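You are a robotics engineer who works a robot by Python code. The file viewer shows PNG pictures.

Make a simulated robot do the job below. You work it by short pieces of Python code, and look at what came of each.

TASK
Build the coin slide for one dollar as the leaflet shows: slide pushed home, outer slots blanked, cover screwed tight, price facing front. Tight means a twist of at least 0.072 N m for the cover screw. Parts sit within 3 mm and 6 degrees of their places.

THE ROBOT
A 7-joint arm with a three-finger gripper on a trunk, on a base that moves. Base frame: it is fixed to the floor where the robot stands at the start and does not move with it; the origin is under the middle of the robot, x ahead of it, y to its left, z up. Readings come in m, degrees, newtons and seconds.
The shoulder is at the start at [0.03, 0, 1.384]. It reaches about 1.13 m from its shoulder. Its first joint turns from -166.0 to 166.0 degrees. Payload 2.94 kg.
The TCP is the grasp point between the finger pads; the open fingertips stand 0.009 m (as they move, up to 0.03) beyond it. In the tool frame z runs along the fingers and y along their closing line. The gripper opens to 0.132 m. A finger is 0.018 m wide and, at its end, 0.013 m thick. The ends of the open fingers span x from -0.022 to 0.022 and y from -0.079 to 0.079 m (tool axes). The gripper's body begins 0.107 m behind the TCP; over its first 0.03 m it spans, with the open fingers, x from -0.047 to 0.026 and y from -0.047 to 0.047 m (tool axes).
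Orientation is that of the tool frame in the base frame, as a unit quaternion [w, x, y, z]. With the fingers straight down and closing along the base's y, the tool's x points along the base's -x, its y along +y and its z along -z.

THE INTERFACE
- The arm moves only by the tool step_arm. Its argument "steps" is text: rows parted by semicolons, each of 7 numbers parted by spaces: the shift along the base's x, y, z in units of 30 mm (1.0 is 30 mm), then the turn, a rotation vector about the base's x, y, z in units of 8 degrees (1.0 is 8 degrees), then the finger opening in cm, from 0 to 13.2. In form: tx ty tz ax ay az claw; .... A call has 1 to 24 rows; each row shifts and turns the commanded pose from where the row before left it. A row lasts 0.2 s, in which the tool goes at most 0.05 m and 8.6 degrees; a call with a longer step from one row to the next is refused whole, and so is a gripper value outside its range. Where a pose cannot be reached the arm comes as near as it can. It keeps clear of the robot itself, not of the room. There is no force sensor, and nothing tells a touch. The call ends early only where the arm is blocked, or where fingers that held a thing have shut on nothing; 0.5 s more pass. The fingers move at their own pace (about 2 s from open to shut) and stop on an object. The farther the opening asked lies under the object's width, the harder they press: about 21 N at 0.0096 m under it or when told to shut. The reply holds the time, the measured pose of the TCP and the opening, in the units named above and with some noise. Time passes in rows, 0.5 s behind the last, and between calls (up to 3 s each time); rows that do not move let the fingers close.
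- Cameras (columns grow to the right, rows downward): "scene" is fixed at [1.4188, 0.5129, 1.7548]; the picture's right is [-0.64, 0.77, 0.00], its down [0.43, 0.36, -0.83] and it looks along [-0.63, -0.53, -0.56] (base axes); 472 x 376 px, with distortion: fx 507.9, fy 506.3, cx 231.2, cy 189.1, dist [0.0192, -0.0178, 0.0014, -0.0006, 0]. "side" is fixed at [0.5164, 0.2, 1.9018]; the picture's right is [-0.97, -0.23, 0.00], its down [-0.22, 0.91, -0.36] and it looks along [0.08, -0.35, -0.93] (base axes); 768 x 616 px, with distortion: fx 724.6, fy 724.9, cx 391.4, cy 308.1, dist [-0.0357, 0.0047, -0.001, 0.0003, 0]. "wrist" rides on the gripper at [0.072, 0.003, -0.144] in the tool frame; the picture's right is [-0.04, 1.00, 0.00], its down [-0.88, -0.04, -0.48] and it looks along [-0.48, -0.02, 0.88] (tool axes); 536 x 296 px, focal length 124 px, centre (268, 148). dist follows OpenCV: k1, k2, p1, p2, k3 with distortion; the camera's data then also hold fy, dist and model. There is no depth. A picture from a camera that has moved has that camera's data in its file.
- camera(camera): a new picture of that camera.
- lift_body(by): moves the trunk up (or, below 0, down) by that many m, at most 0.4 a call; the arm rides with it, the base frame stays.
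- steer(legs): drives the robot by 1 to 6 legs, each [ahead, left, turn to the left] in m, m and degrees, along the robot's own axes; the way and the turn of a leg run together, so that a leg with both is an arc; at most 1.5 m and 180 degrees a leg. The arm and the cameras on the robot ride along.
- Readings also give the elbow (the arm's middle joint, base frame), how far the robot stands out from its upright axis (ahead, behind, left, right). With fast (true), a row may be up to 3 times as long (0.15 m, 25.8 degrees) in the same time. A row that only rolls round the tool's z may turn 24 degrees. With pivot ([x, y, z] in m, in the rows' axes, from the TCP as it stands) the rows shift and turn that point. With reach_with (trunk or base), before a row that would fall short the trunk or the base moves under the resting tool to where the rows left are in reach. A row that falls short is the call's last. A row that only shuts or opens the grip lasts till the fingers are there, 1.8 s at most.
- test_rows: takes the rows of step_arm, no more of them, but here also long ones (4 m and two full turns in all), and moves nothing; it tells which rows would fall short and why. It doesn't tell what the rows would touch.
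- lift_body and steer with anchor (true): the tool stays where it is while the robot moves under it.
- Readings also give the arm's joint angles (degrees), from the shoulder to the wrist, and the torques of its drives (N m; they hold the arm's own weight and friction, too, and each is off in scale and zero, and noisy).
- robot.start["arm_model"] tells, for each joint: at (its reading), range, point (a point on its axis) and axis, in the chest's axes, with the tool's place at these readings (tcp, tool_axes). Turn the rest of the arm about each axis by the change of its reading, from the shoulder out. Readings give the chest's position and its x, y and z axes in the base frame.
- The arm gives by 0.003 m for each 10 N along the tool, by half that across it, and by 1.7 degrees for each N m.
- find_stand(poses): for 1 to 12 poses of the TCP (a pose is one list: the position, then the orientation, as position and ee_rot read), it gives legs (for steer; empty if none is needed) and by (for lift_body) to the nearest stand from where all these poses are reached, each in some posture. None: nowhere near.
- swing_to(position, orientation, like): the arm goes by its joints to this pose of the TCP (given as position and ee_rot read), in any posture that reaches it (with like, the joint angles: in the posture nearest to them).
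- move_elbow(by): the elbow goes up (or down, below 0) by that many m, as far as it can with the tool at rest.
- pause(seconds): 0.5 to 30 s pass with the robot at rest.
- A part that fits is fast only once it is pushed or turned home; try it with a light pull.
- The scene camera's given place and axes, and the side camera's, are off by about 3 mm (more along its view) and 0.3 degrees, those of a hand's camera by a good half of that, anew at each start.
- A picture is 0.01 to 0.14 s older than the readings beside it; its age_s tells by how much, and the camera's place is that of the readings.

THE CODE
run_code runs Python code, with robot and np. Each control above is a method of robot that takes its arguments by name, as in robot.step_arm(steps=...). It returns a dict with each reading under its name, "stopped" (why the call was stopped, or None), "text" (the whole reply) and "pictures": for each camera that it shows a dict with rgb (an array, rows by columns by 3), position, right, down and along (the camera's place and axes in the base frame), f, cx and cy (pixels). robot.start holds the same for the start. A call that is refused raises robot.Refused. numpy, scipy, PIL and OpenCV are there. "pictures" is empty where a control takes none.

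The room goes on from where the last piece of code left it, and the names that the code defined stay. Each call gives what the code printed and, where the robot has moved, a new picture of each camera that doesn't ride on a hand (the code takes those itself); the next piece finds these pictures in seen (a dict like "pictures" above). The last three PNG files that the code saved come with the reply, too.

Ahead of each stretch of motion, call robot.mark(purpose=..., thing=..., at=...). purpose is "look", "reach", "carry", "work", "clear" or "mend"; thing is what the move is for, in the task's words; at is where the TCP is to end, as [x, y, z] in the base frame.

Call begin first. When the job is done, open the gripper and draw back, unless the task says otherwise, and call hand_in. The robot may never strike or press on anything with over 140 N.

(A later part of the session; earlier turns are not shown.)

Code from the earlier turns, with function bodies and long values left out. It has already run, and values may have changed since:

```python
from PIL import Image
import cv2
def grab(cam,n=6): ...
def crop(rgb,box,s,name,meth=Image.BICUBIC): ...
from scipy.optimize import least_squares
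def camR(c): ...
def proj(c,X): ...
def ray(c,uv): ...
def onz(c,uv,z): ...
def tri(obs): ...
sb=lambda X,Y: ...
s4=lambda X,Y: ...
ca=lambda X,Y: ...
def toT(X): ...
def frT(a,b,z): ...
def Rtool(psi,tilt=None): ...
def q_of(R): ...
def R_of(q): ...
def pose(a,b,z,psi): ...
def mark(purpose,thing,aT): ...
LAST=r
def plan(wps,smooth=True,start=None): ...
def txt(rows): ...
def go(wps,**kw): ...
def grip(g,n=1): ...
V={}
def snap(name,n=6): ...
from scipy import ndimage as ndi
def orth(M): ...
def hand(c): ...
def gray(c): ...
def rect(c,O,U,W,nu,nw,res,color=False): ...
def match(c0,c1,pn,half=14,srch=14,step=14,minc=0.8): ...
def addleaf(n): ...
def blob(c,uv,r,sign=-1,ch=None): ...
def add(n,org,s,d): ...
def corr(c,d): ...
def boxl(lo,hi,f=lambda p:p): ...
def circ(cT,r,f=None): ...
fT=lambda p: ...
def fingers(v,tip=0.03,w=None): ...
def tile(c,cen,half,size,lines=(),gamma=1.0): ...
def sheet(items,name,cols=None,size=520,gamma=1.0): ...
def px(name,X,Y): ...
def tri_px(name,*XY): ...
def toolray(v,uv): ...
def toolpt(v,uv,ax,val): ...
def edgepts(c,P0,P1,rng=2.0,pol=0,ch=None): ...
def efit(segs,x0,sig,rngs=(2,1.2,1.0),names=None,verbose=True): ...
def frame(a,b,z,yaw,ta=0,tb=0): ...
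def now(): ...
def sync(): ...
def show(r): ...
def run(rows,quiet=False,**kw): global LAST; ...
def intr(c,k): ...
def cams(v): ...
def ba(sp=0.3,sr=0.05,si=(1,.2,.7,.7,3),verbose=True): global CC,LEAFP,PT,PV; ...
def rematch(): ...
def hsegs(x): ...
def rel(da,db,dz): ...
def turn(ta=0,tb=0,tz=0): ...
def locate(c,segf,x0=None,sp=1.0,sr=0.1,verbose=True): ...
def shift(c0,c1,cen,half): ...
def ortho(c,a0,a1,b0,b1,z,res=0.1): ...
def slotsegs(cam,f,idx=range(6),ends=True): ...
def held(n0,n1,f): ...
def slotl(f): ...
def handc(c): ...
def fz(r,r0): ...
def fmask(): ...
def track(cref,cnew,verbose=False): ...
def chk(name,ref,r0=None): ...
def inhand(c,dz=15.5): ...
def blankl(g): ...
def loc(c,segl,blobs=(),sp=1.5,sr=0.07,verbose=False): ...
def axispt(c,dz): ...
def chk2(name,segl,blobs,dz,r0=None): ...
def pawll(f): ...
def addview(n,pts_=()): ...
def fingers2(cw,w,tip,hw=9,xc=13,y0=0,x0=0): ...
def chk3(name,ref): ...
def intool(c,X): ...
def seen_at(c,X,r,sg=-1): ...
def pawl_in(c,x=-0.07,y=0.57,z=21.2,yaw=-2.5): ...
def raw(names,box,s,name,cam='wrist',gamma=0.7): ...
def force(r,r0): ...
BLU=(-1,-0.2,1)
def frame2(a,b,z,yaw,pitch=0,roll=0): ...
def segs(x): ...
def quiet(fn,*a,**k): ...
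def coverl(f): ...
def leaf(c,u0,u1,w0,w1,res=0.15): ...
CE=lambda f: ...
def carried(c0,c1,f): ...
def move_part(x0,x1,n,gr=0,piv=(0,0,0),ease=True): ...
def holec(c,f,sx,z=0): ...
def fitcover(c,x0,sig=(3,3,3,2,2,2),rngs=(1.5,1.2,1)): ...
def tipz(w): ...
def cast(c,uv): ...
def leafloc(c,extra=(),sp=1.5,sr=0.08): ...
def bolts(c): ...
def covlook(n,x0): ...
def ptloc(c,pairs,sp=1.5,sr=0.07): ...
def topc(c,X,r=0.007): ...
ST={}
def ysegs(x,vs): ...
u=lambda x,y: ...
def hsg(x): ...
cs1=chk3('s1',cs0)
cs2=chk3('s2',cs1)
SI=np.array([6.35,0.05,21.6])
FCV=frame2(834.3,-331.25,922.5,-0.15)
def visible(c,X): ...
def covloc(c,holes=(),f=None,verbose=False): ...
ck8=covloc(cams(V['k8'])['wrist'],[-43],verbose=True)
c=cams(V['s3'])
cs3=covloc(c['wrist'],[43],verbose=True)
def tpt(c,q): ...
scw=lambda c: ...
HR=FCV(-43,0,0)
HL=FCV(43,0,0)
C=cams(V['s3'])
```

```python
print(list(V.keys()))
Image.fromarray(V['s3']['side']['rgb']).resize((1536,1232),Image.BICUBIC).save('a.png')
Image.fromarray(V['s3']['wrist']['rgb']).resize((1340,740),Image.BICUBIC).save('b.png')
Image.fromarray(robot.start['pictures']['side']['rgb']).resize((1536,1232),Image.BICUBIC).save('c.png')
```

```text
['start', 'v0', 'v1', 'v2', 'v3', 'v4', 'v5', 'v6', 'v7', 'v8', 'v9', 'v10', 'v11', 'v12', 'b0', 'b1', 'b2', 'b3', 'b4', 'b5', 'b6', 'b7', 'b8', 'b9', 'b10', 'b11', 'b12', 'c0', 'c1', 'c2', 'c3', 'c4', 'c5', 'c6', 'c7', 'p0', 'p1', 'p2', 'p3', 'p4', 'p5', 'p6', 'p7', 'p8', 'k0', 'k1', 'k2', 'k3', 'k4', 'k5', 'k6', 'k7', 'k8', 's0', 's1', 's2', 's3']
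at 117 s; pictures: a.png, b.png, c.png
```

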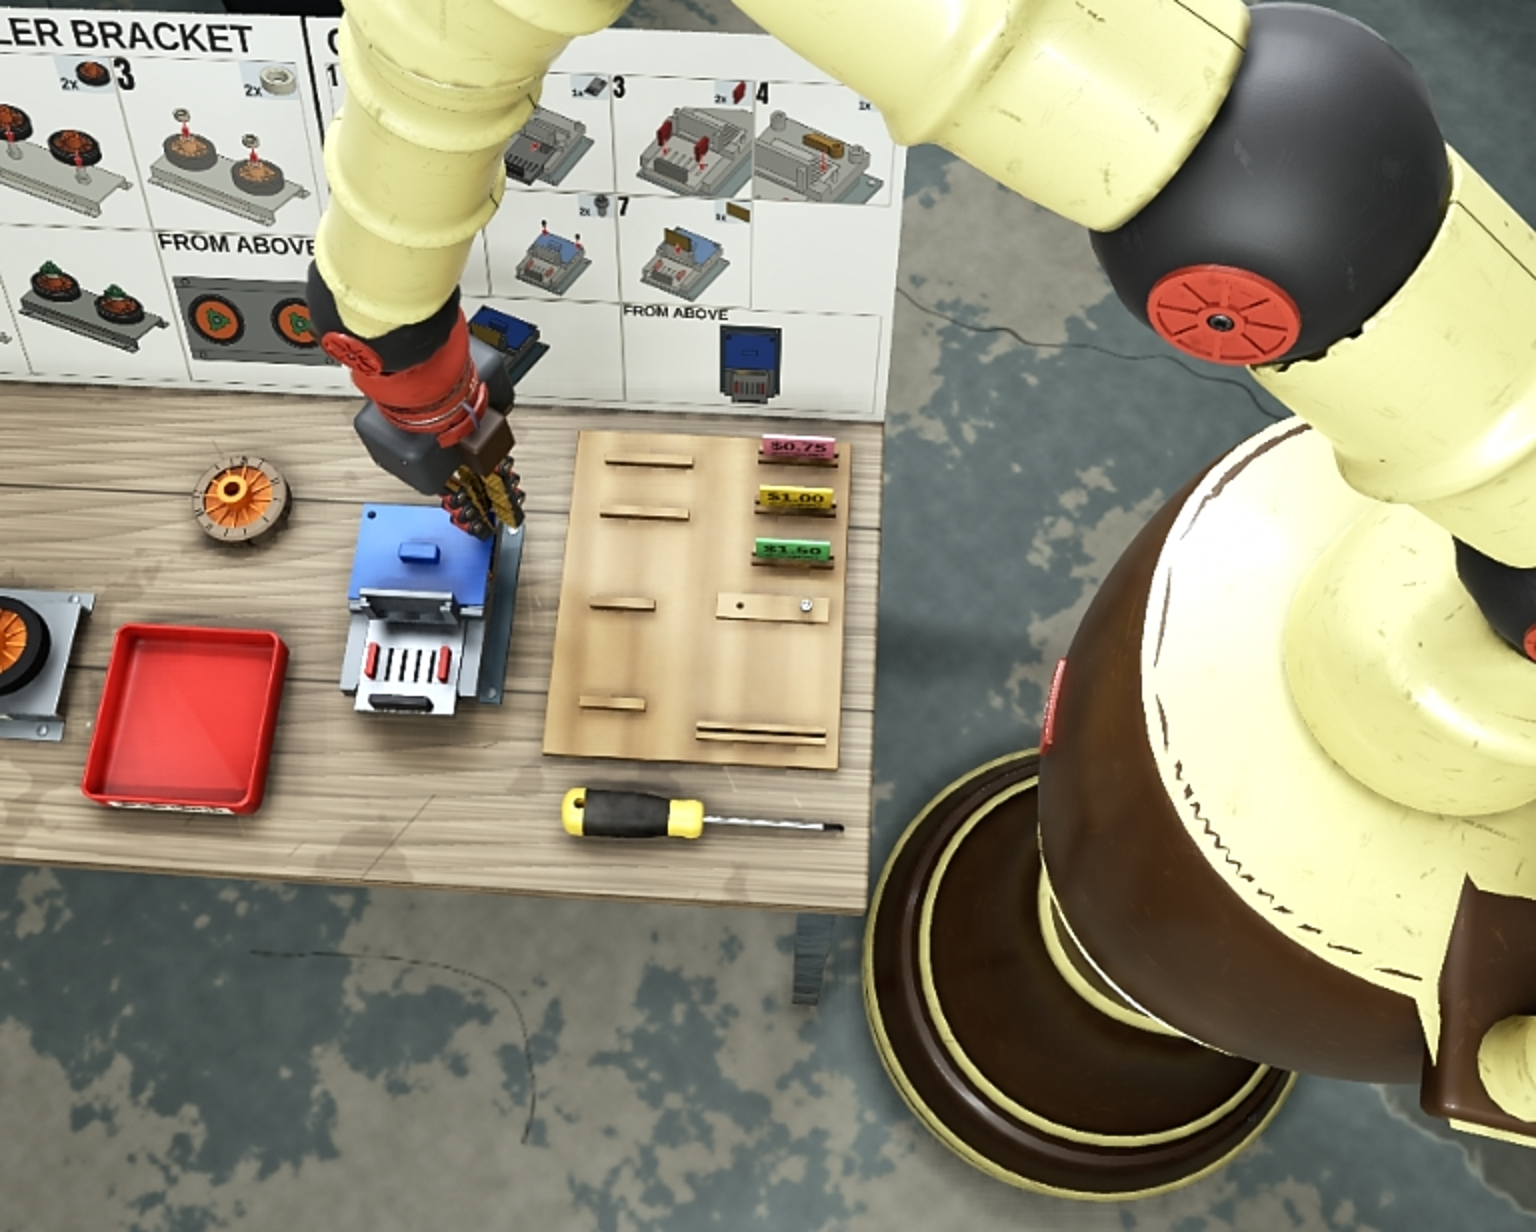

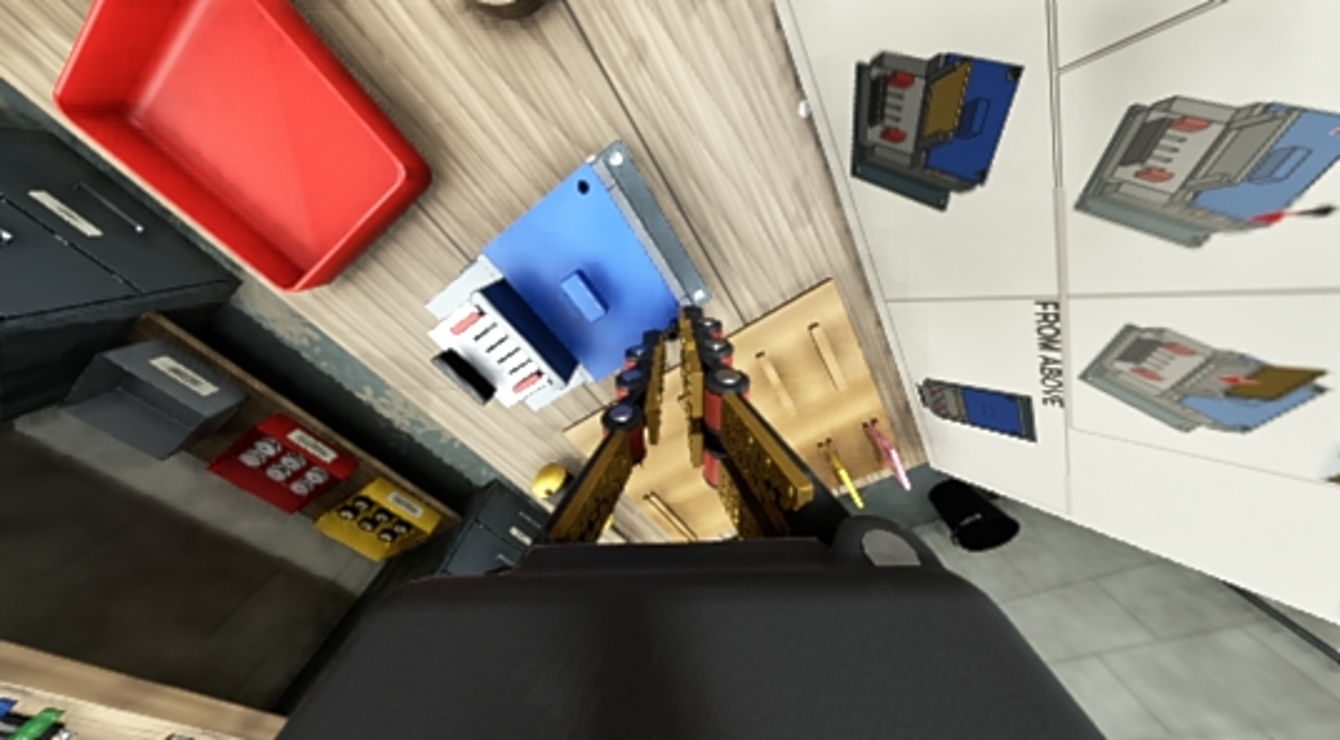

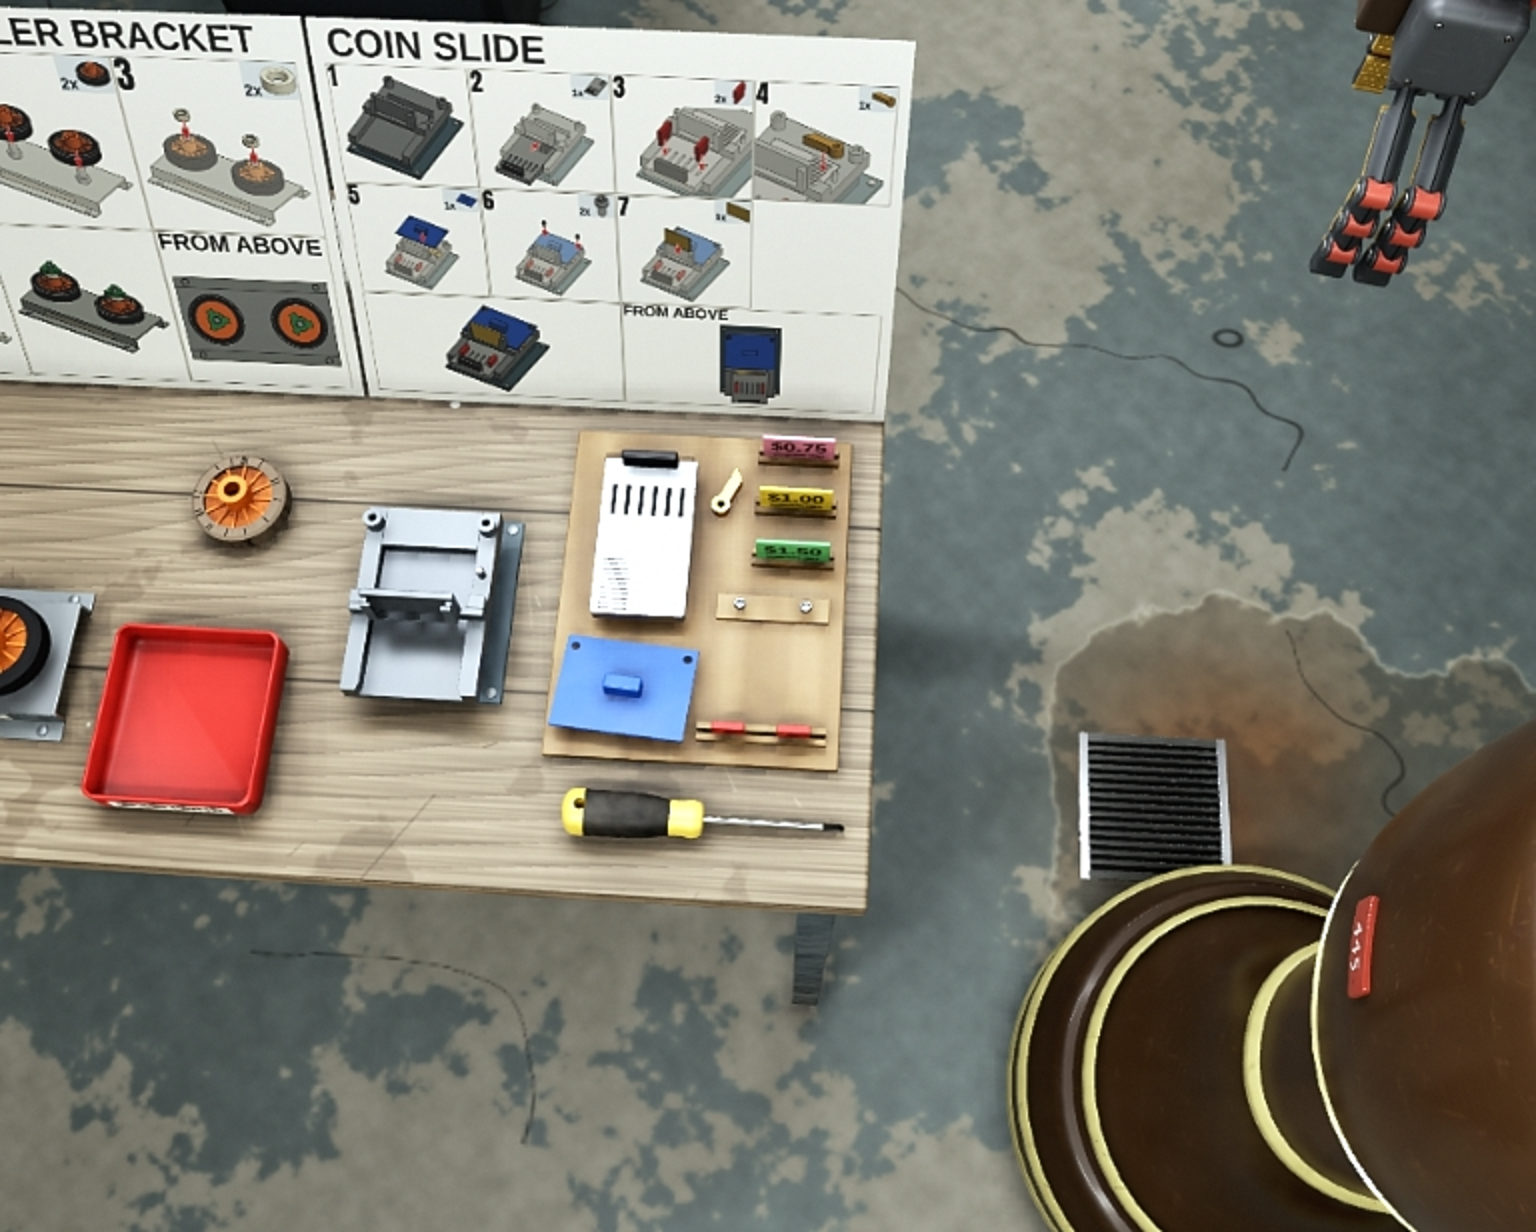

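```python
R0=LAST
mark('carry','cover screw',rel(-0.7,-1.4,-9))
r=go([(rel(-0.7,-1.4,-2.2),None,0,0.002)])
cs4=chk3('s4',cs3)
print('tip',1000*toT(tpt(cs4,SI+[0,0,13])))
C=cams(V['s4'])
sheet([(cs4,HR,0.03,[('red',scw(cs4)),('lime',coverl(FCV))]),(cs4,HR,0.03,[]),(C['side'],HR,0.03,[('red',scw(cs4))]),(C['scene'],HR,0.04,[('red',scw(cs4))])],'a',cols=2,size=600,gamma=0.7)
```

```text
t 118.5 hand [ 786.02 -328.87  960.96] psi 149.70 zaxis [-0.0011 -0.0053 -1.    ] w 0.0093 stop None
   q [   6.9   56.7   -0.8  101.9   -0.9   21.9 -166.1] tau [  1.26 -30.3  -17.58  -6.19   0.27   0.09  -0.05]
   hand-cmd mm [-0.08 -0.97 -0.34] deg [-0.3   0.06 -0.3 ]  hand-read [ 0.6 -0.   3. ]
track 151 med 0.04
   TRUE hand [ 785.78 -327.54  959.9 ] true-cmd [-0.32  0.36 -1.4 ]
tip [ 791.3123 -331.0547  925.3384]
at 118 s; pictures: scene, side, a.png
```

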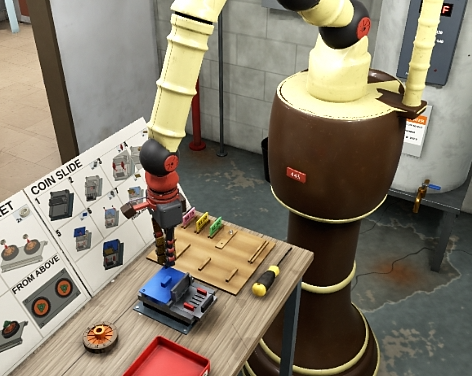

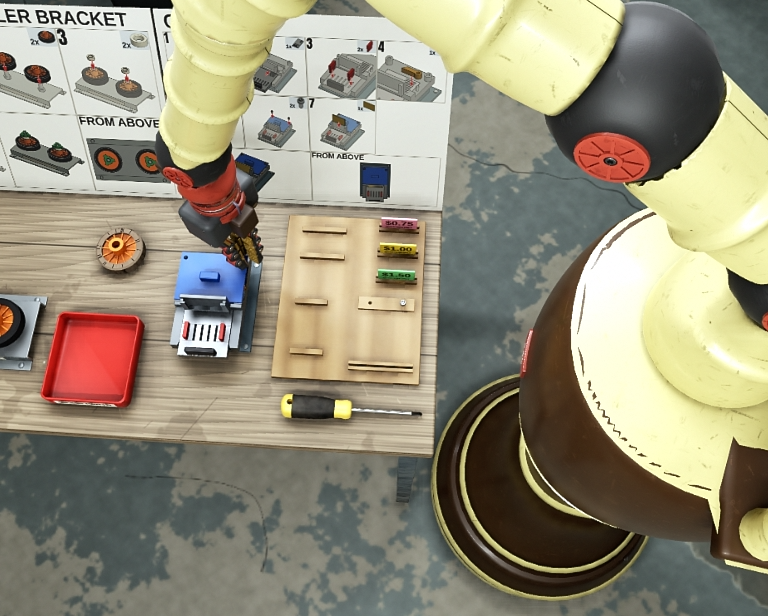

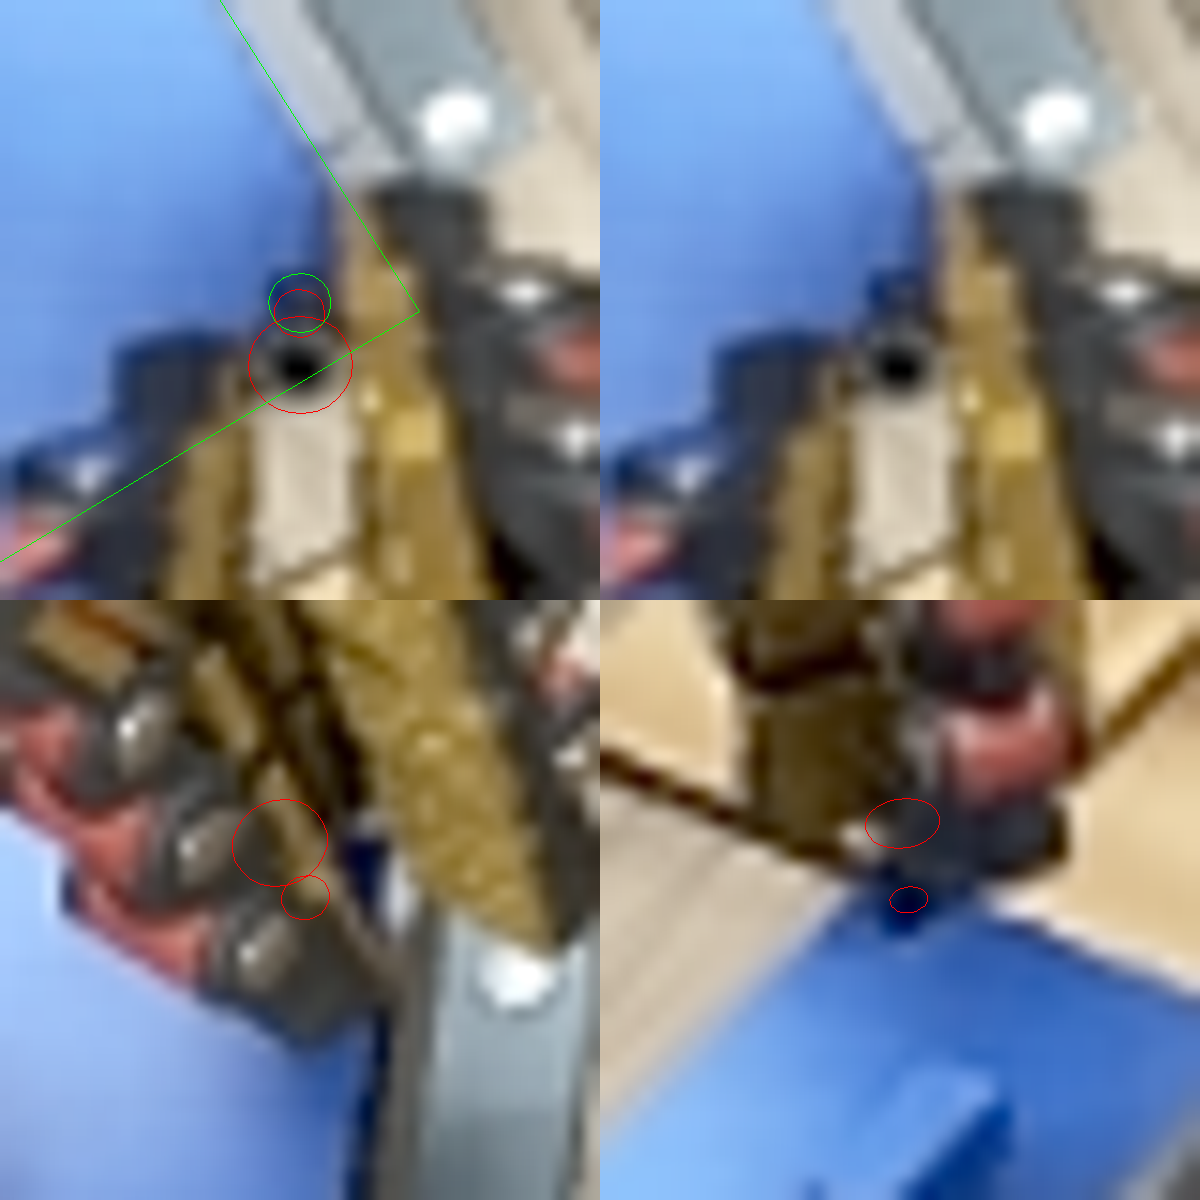

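```python
R0=LAST
def recess(c,q=None,r=0.0035):
    X=tpt(c,SI if q is None else q);u=blob(c,proj(c,X)[0],r*c['f']/((X-c['position'])@camR(c)[2]),-1);return u
print('recess px',recess(cs3),recess(cs4))
r=go([(rel(0,0,-5.2),None,0,0.002)])
cs5=chk3('s5',cs4)
print('tip',1000*toT(tpt(cs5,SI+[0,0,13])),'fz',fz(r,R0),'recess',recess(cs5))
C=cams(V['s5'])
sheet([(cs5,HR,0.03,[('red',scw(cs5)),('lime',coverl(FCV))]),(cs5,HR,0.03,[]),(C['side'],HR,0.03,[('red',scw(cs5))]),(C['scene'],HR,0.04,[])],'a',cols=2,size=600,gamma=0.7)
```

```text
recess px [269.1285 134.2048] [268.8917 134.2508]
t 119.5 hand [ 786.81 -329.12  953.68] psi 149.70 zaxis [-0.0017 -0.0059 -1.    ] w 0.0093 stop None
   q [   7.    57.3   -0.6  101.4   -0.8   21.6 -166.2] tau [  0.41 -30.73 -17.55  -5.46   0.12  -0.05  -0.03]
   hand-cmd mm [ 0.71 -1.22 -2.42] deg [-0.34  0.1  -0.3 ]  hand-read [ 2.2  0.7 -0.4]
track 147 med 0.07
   TRUE hand [ 786.7  -328.98  954.  ] true-cmd [ 0.6  -1.08 -2.1 ]
tip [ 792.1912 -332.4725  919.4257] fz -0.15376517128257156 recess [268.9103 134.2582]
at 120 s; pictures: scene, side, a.png
```

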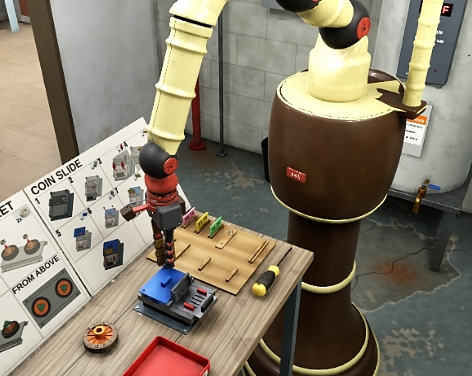

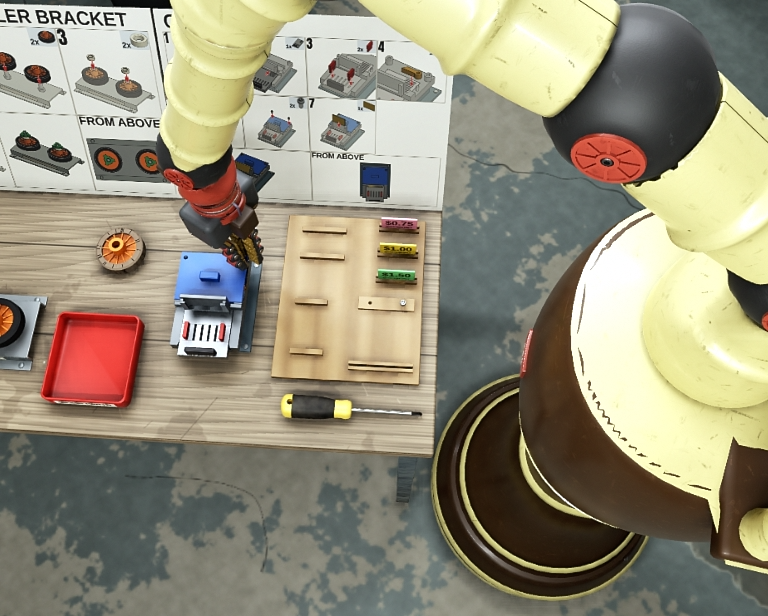

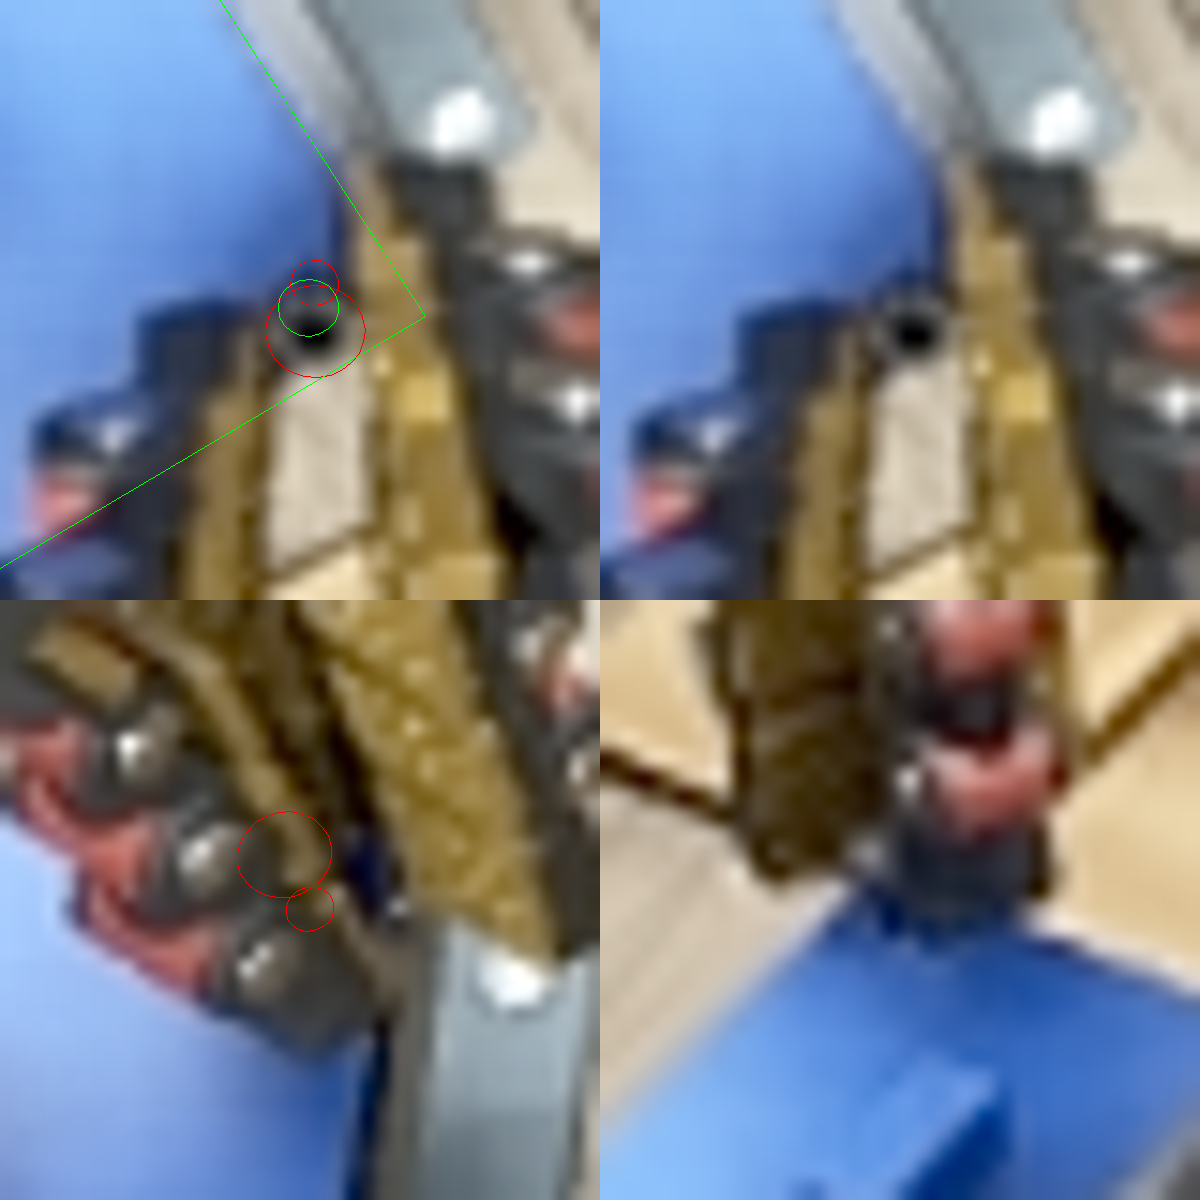

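```python
def imshift(A,B,mask):
    """subpixel shift of B against A in mask"""
    A=cv2.GaussianBlur(A.astype(np.float32),(0,0),.7);B=cv2.GaussianBlur(B.astype(np.float32),(0,0),.7)
    ys,xs=np.nonzero(mask)
    def res(x):
        return np.concatenate([ndi.map_coordinates(B[...,k],[ys+x[1],xs+x[0]],order=1)*(1+x[2])+x[3]-A[ys,xs,k] for k in range(3)])
    return least_squares(res,[0.01,0.01,0,0],diff_step=None,x_scale=[1,1,.1,10],loss='soft_l1',f_scale=5,jac='3-point').x[:2]
def lk(A,B,mask):
    A=cv2.GaussianBlur(A.astype(np.float64),(0,0),.7);B=cv2.GaussianBlur(B.astype(np.float64),(0,0),.7)
    ys,xs=np.nonzero(mask);d=np.zeros(2)
    gx=np.gradient(A,axis=1)[ys,xs].T.ravel();gy=np.gradient(A,axis=0)[ys,xs].T.ravel();a=A[ys,xs].T.ravel()
    for it in range(8):
        b=np.concatenate([ndi.map_coordinates(B[...,k],[ys+d[1],xs+d[0]],order=3) for k in range(3)])
        s=np.linalg.lstsq(np.c_[-gx,-gy,a,np.ones_like(a)],b-a,rcond=None)[0];d+=s[:2]
    return d
def patchmove(cA,cB,X,r):
    u=proj(cA,X)[0];m=np.zeros(cA['rgb'].shape[:2],np.uint8);cv2.circle(m,(int(u[0]),int(u[1])),r,1,-1)
    d=lk(cA['rgb'],cB['rgb'],m);return (1000*toT(onz(cA,u+d,X[2])-X)[:2]).round(2)
def covmove(n0,n1):
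    for cam in('side','scene'):
        A=cams(V[n0])[cam];B=cams(V[n1])[cam]
        print(cam,{k:patchmove(A,B,FCV(*p),r).tolist() for k,p,r in[('Lhole',(44,-1,0),7),('handle',(6,32,8),8),('Lfront',(50,50,0),5)]})
covmove('s4','s5');covmove('s3','s4')
raw(['s4','s5'],(160,230,280,330),6,'a','side',1.0)
raw(['s4','s5'],(130,240,210,310),9,'b','scene',0.8)
raw(['s4','s5'],(245,110,295,155),15,'c','wrist',0.6)
```

```text
side {'Lhole': [0.14, -0.01], 'handle': [-0.05, -0.32], 'Lfront': [-0.11, -0.04]}
scene {'Lhole': [0.08, -0.08], 'handle': [-0.02, -0.49], 'Lfront': [-0.08, -1.18]}
side {'Lhole': [-0.01, 0.01], 'handle': [-0.04, 0.01], 'Lfront': [-0.01, -0.02]}
scene {'Lhole': [0.01, 0.01], 'handle': [0.05, 0.01], 'Lfront': [0.01, -0.21]}
at 120 s; pictures: a.png, b.png, c.png
```

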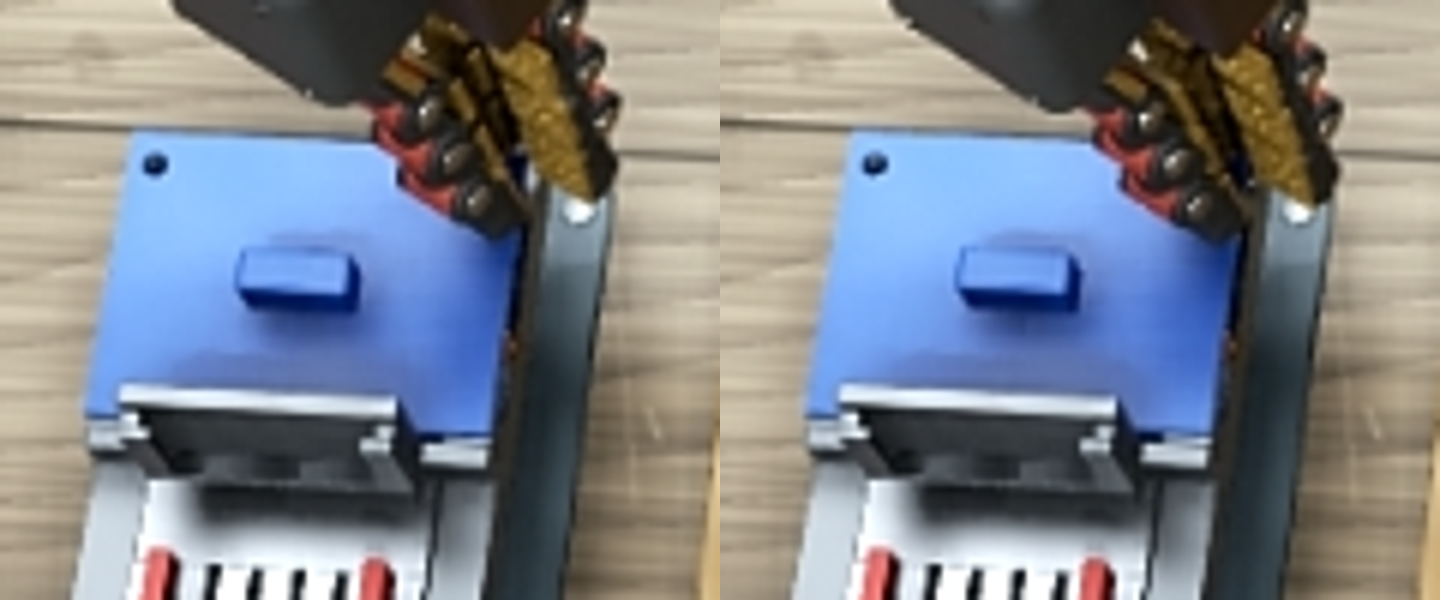

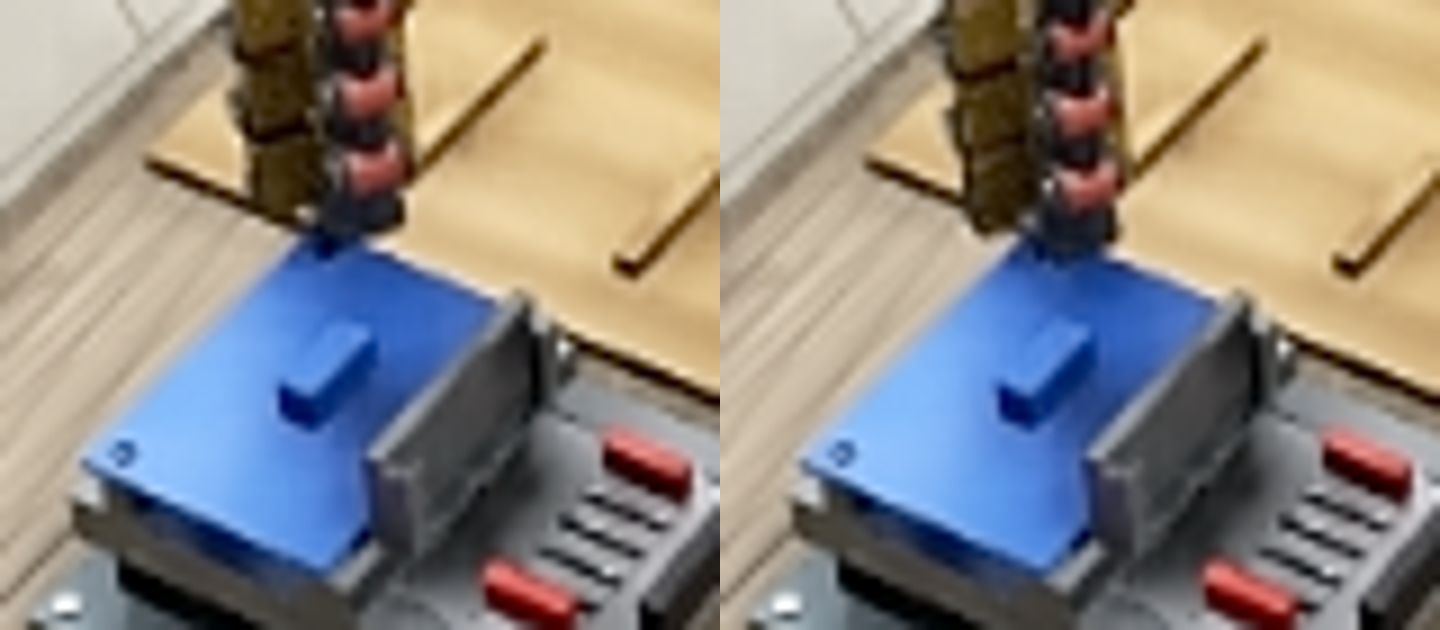

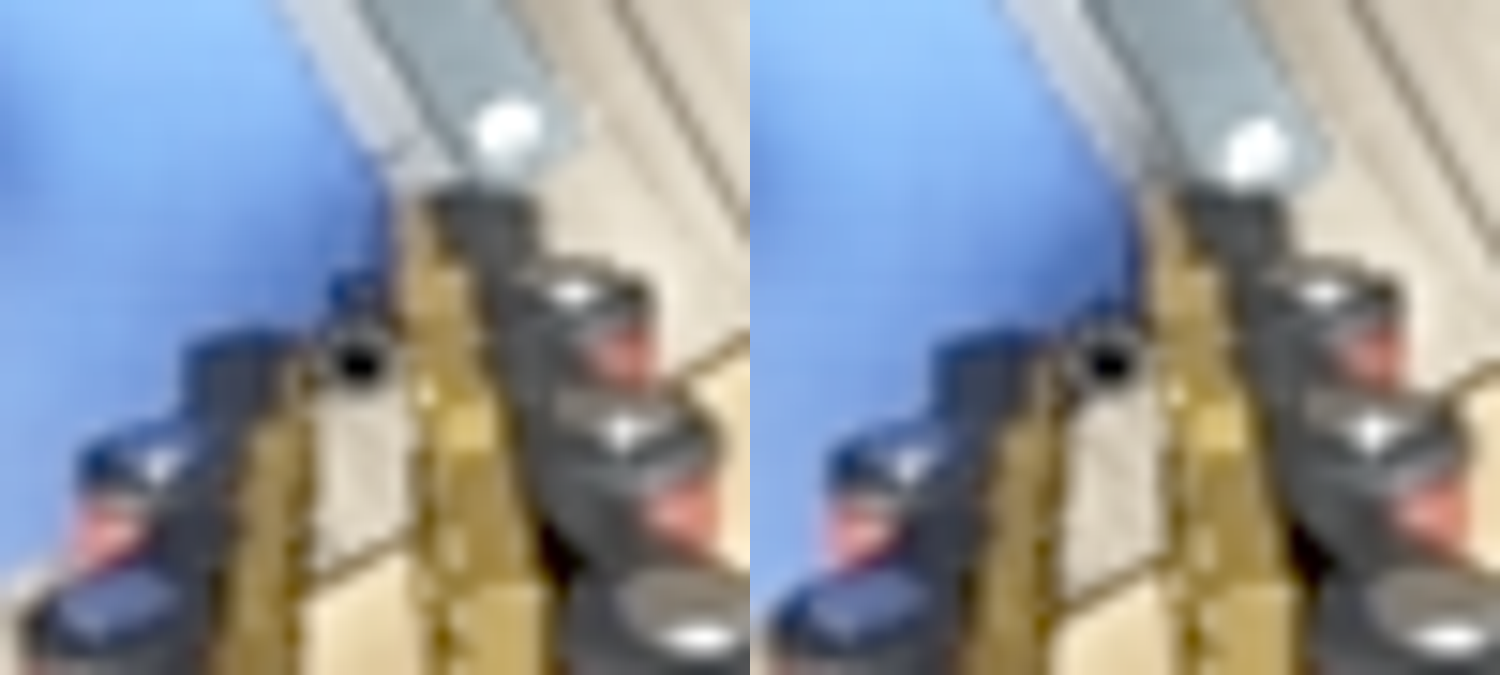

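```python
r=run([np.r_[frT(-0.00085,0.0014,0),0,0,0,0],np.r_[frT(0,0,-0.0003),0,0,0,0],np.r_[frT(0,0,-0.0007),0,0,0,0]])
cs6=chk3('s6',cs4)
print('tip',1000*toT(tpt(cs6,SI+[0,0,13])),'fz',fz(r,R0),'recess',recess(cs6))
covmove('s4','s6')
raw(['s5','s6'],(245,110,295,155),15,'c','wrist',0.6)
```

```text
t 120.4 hand [ 784.29 -326.24  953.7 ] psi 149.69 zaxis [-0.0003 -0.0057 -1.    ] w 0.0093 stop None
   q [   6.8   57.2   -0.5  101.7   -0.9   21.3 -166. ] tau [  0.38 -30.13 -18.01  -4.99   0.15  -0.04  -0.08]
   hand-cmd mm [-0.96  0.26 -1.4 ] deg [-0.32  0.01 -0.31]  hand-read [-0.6  1.   0.3]
track 144 med 0.09
   TRUE hand [ 785.52 -326.71  953.46] true-cmd [ 0.27 -0.21 -1.64]
tip [ 791.0245 -330.213   918.8948] fz 0.3282097508343881 recess [268.9016 134.2408]
side {'Lhole': [0.15, -0.05], 'handle': [-0.07, -0.33], 'Lfront': [-0.12, -0.06]}
scene {'Lhole': [0.07, -0.1], 'handle': [-0.07, -0.42], 'Lfront': [-0.1, -0.66]}
at 120 s; pictures: scene, side, c.png
```

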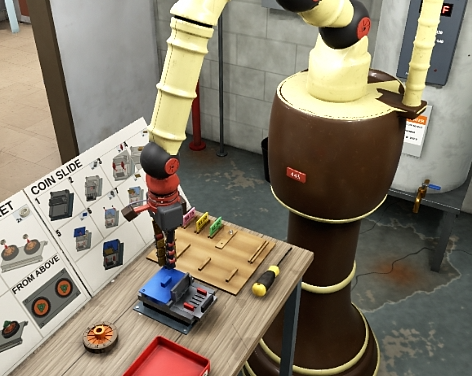

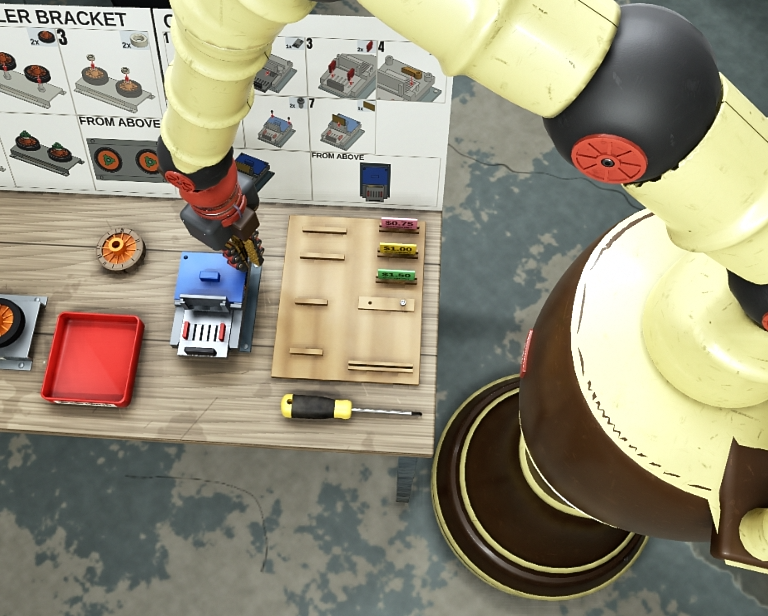

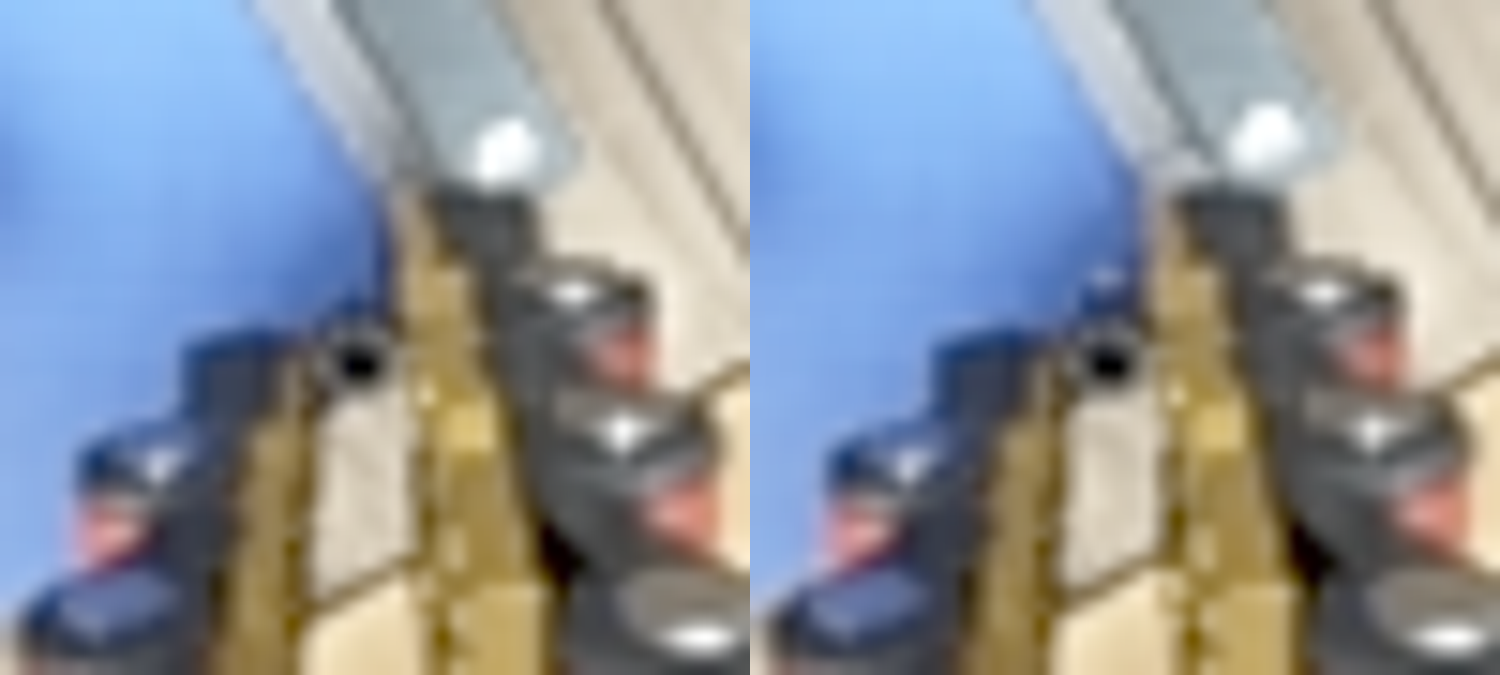

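```python
r=run([np.r_[frT(0.0001,-0.0005,-0.0002),0,0,0,0]]+[np.r_[frT(0,0,-0.0006),0,0,0,0]]*4)
cs7=chk3('s7',cs6)
print('tip',1000*toT(tpt(cs7,SI+[0,0,13])),'fz',fz(r,R0),'recess',recess(cs7))
covmove('s4','s7')
raw(['s6','s7'],(245,110,295,155),15,'c','wrist',0.6)
```

```text
t 121.5 hand [ 784.58 -328.07  951.68] psi 149.71 zaxis [-0.0015 -0.0056 -1.    ] w 0.0093 stop None
   q [   6.8   57.4   -0.5  101.4   -0.9   21.3 -166. ] tau [  0.39 -30.51 -17.76  -5.24   0.19  -0.03  -0.01]
   hand-cmd mm [-0.77 -1.07 -0.82] deg [-0.32  0.09 -0.29]  hand-read [ 0.1 -1.   2.4]
track 160 med 0.04
   TRUE hand [ 785.87 -327.49  951.47] true-cmd [ 0.52 -0.49 -1.03]
tip [ 791.3881 -330.9784  916.9049] fz 0.009874657322086642 recess [268.8974 134.2687]
side {'Lhole': [0.11, -0.03], 'handle': [-0.01, -0.23], 'Lfront': [-0.09, -0.03]}
scene {'Lhole': [0.05, -0.05], 'handle': [-0.08, -0.44], 'Lfront': [-0.09, -0.82]}
at 122 s; pictures: scene, side, c.png
```

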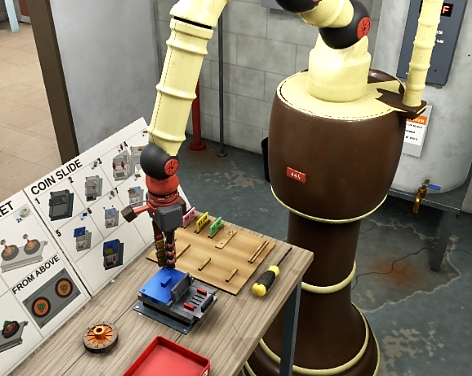

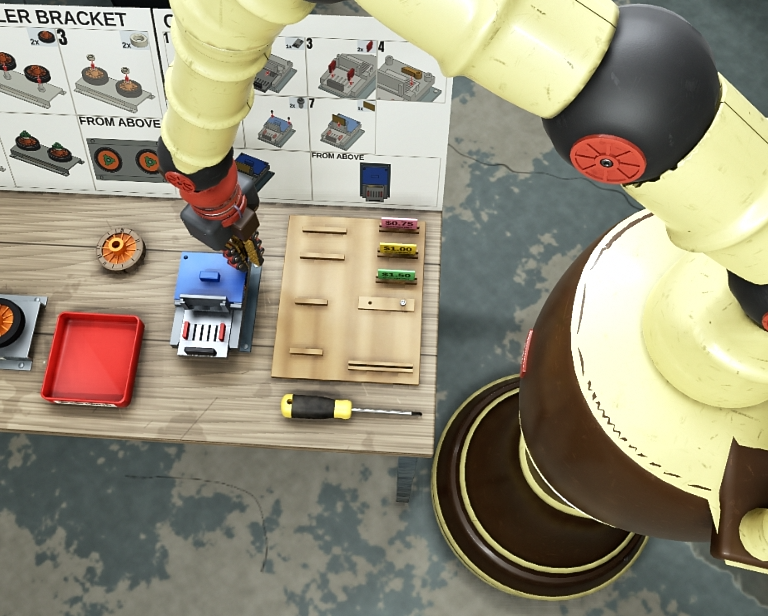

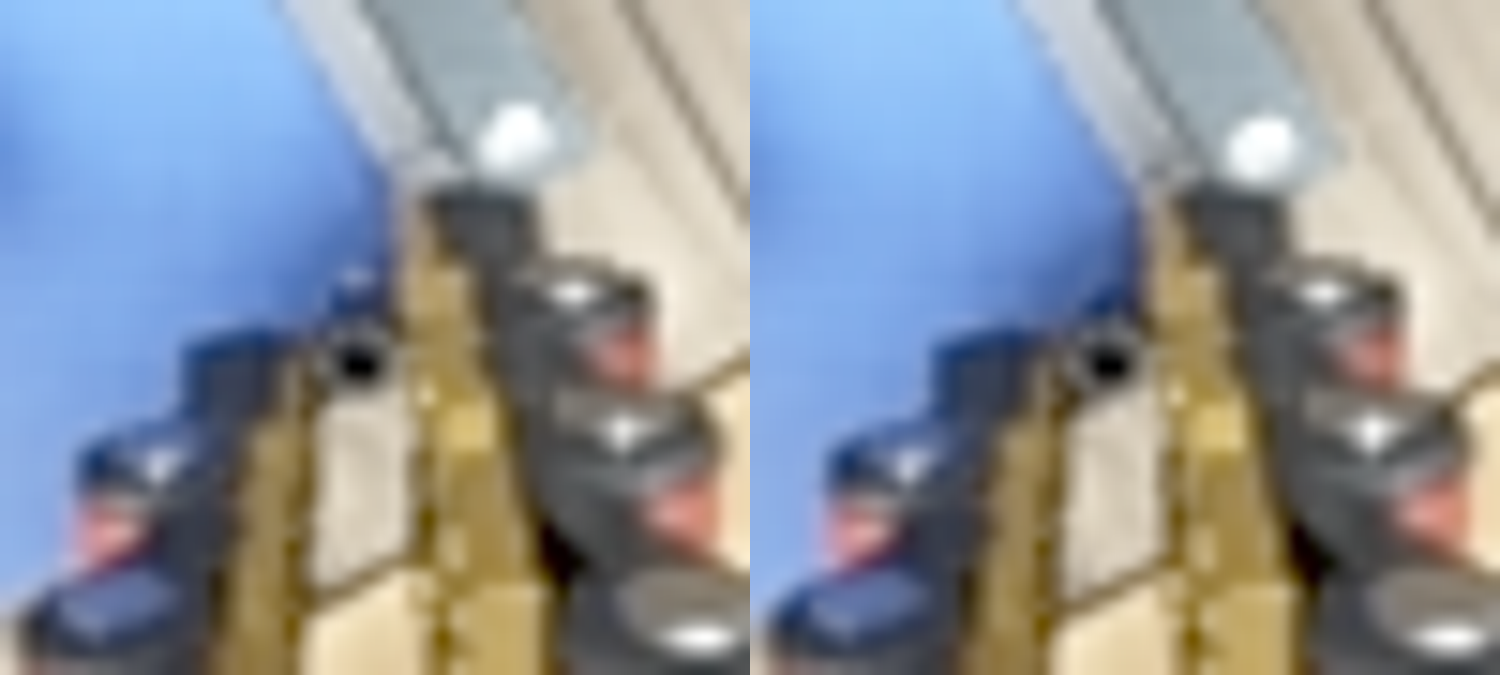

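```python
r=run([np.r_[frT(0,0,-0.0006),0,0,0,0]]*3)
cs8=chk3('s8',cs7)
print('tip',1000*toT(tpt(cs8,SI+[0,0,13])),'fz',fz(r,R0),'recess',recess(cs8))
covmove('s4','s8')
raw(['s7','s8'],(245,110,295,155),15,'c','wrist',0.6)
```

```text
t 122.3 hand [ 785.79 -327.66  950.36] psi 149.61 zaxis [-0.002  -0.0069 -1.    ] w 0.0093 stop None
   q [   6.8   57.6   -0.4  101.3   -0.9   21.1 -166.1] tau [  1.02 -28.79 -16.39  -4.84   0.27   0.03  -0.03]
   hand-cmd mm [ 0.44 -0.66 -0.34] deg [-0.39  0.11 -0.39]  hand-read [0.5 0.8 1.5]
track 156 med 0.04
   TRUE hand [ 786.16 -327.39  949.37] true-cmd [ 0.81 -0.39 -1.33]
tip [ 791.6849 -330.8923  914.8036] fz 2.970792737595054 recess [268.8738 134.2252]
side {'Lhole': [0.12, -0.03], 'handle': [-0.01, -0.23], 'Lfront': [-0.09, -0.05]}
scene {'Lhole': [0.05, -0.04], 'handle': [-0.06, -0.43], 'Lfront': [-0.08, -0.92]}
at 122 s; pictures: scene, side, c.png
```

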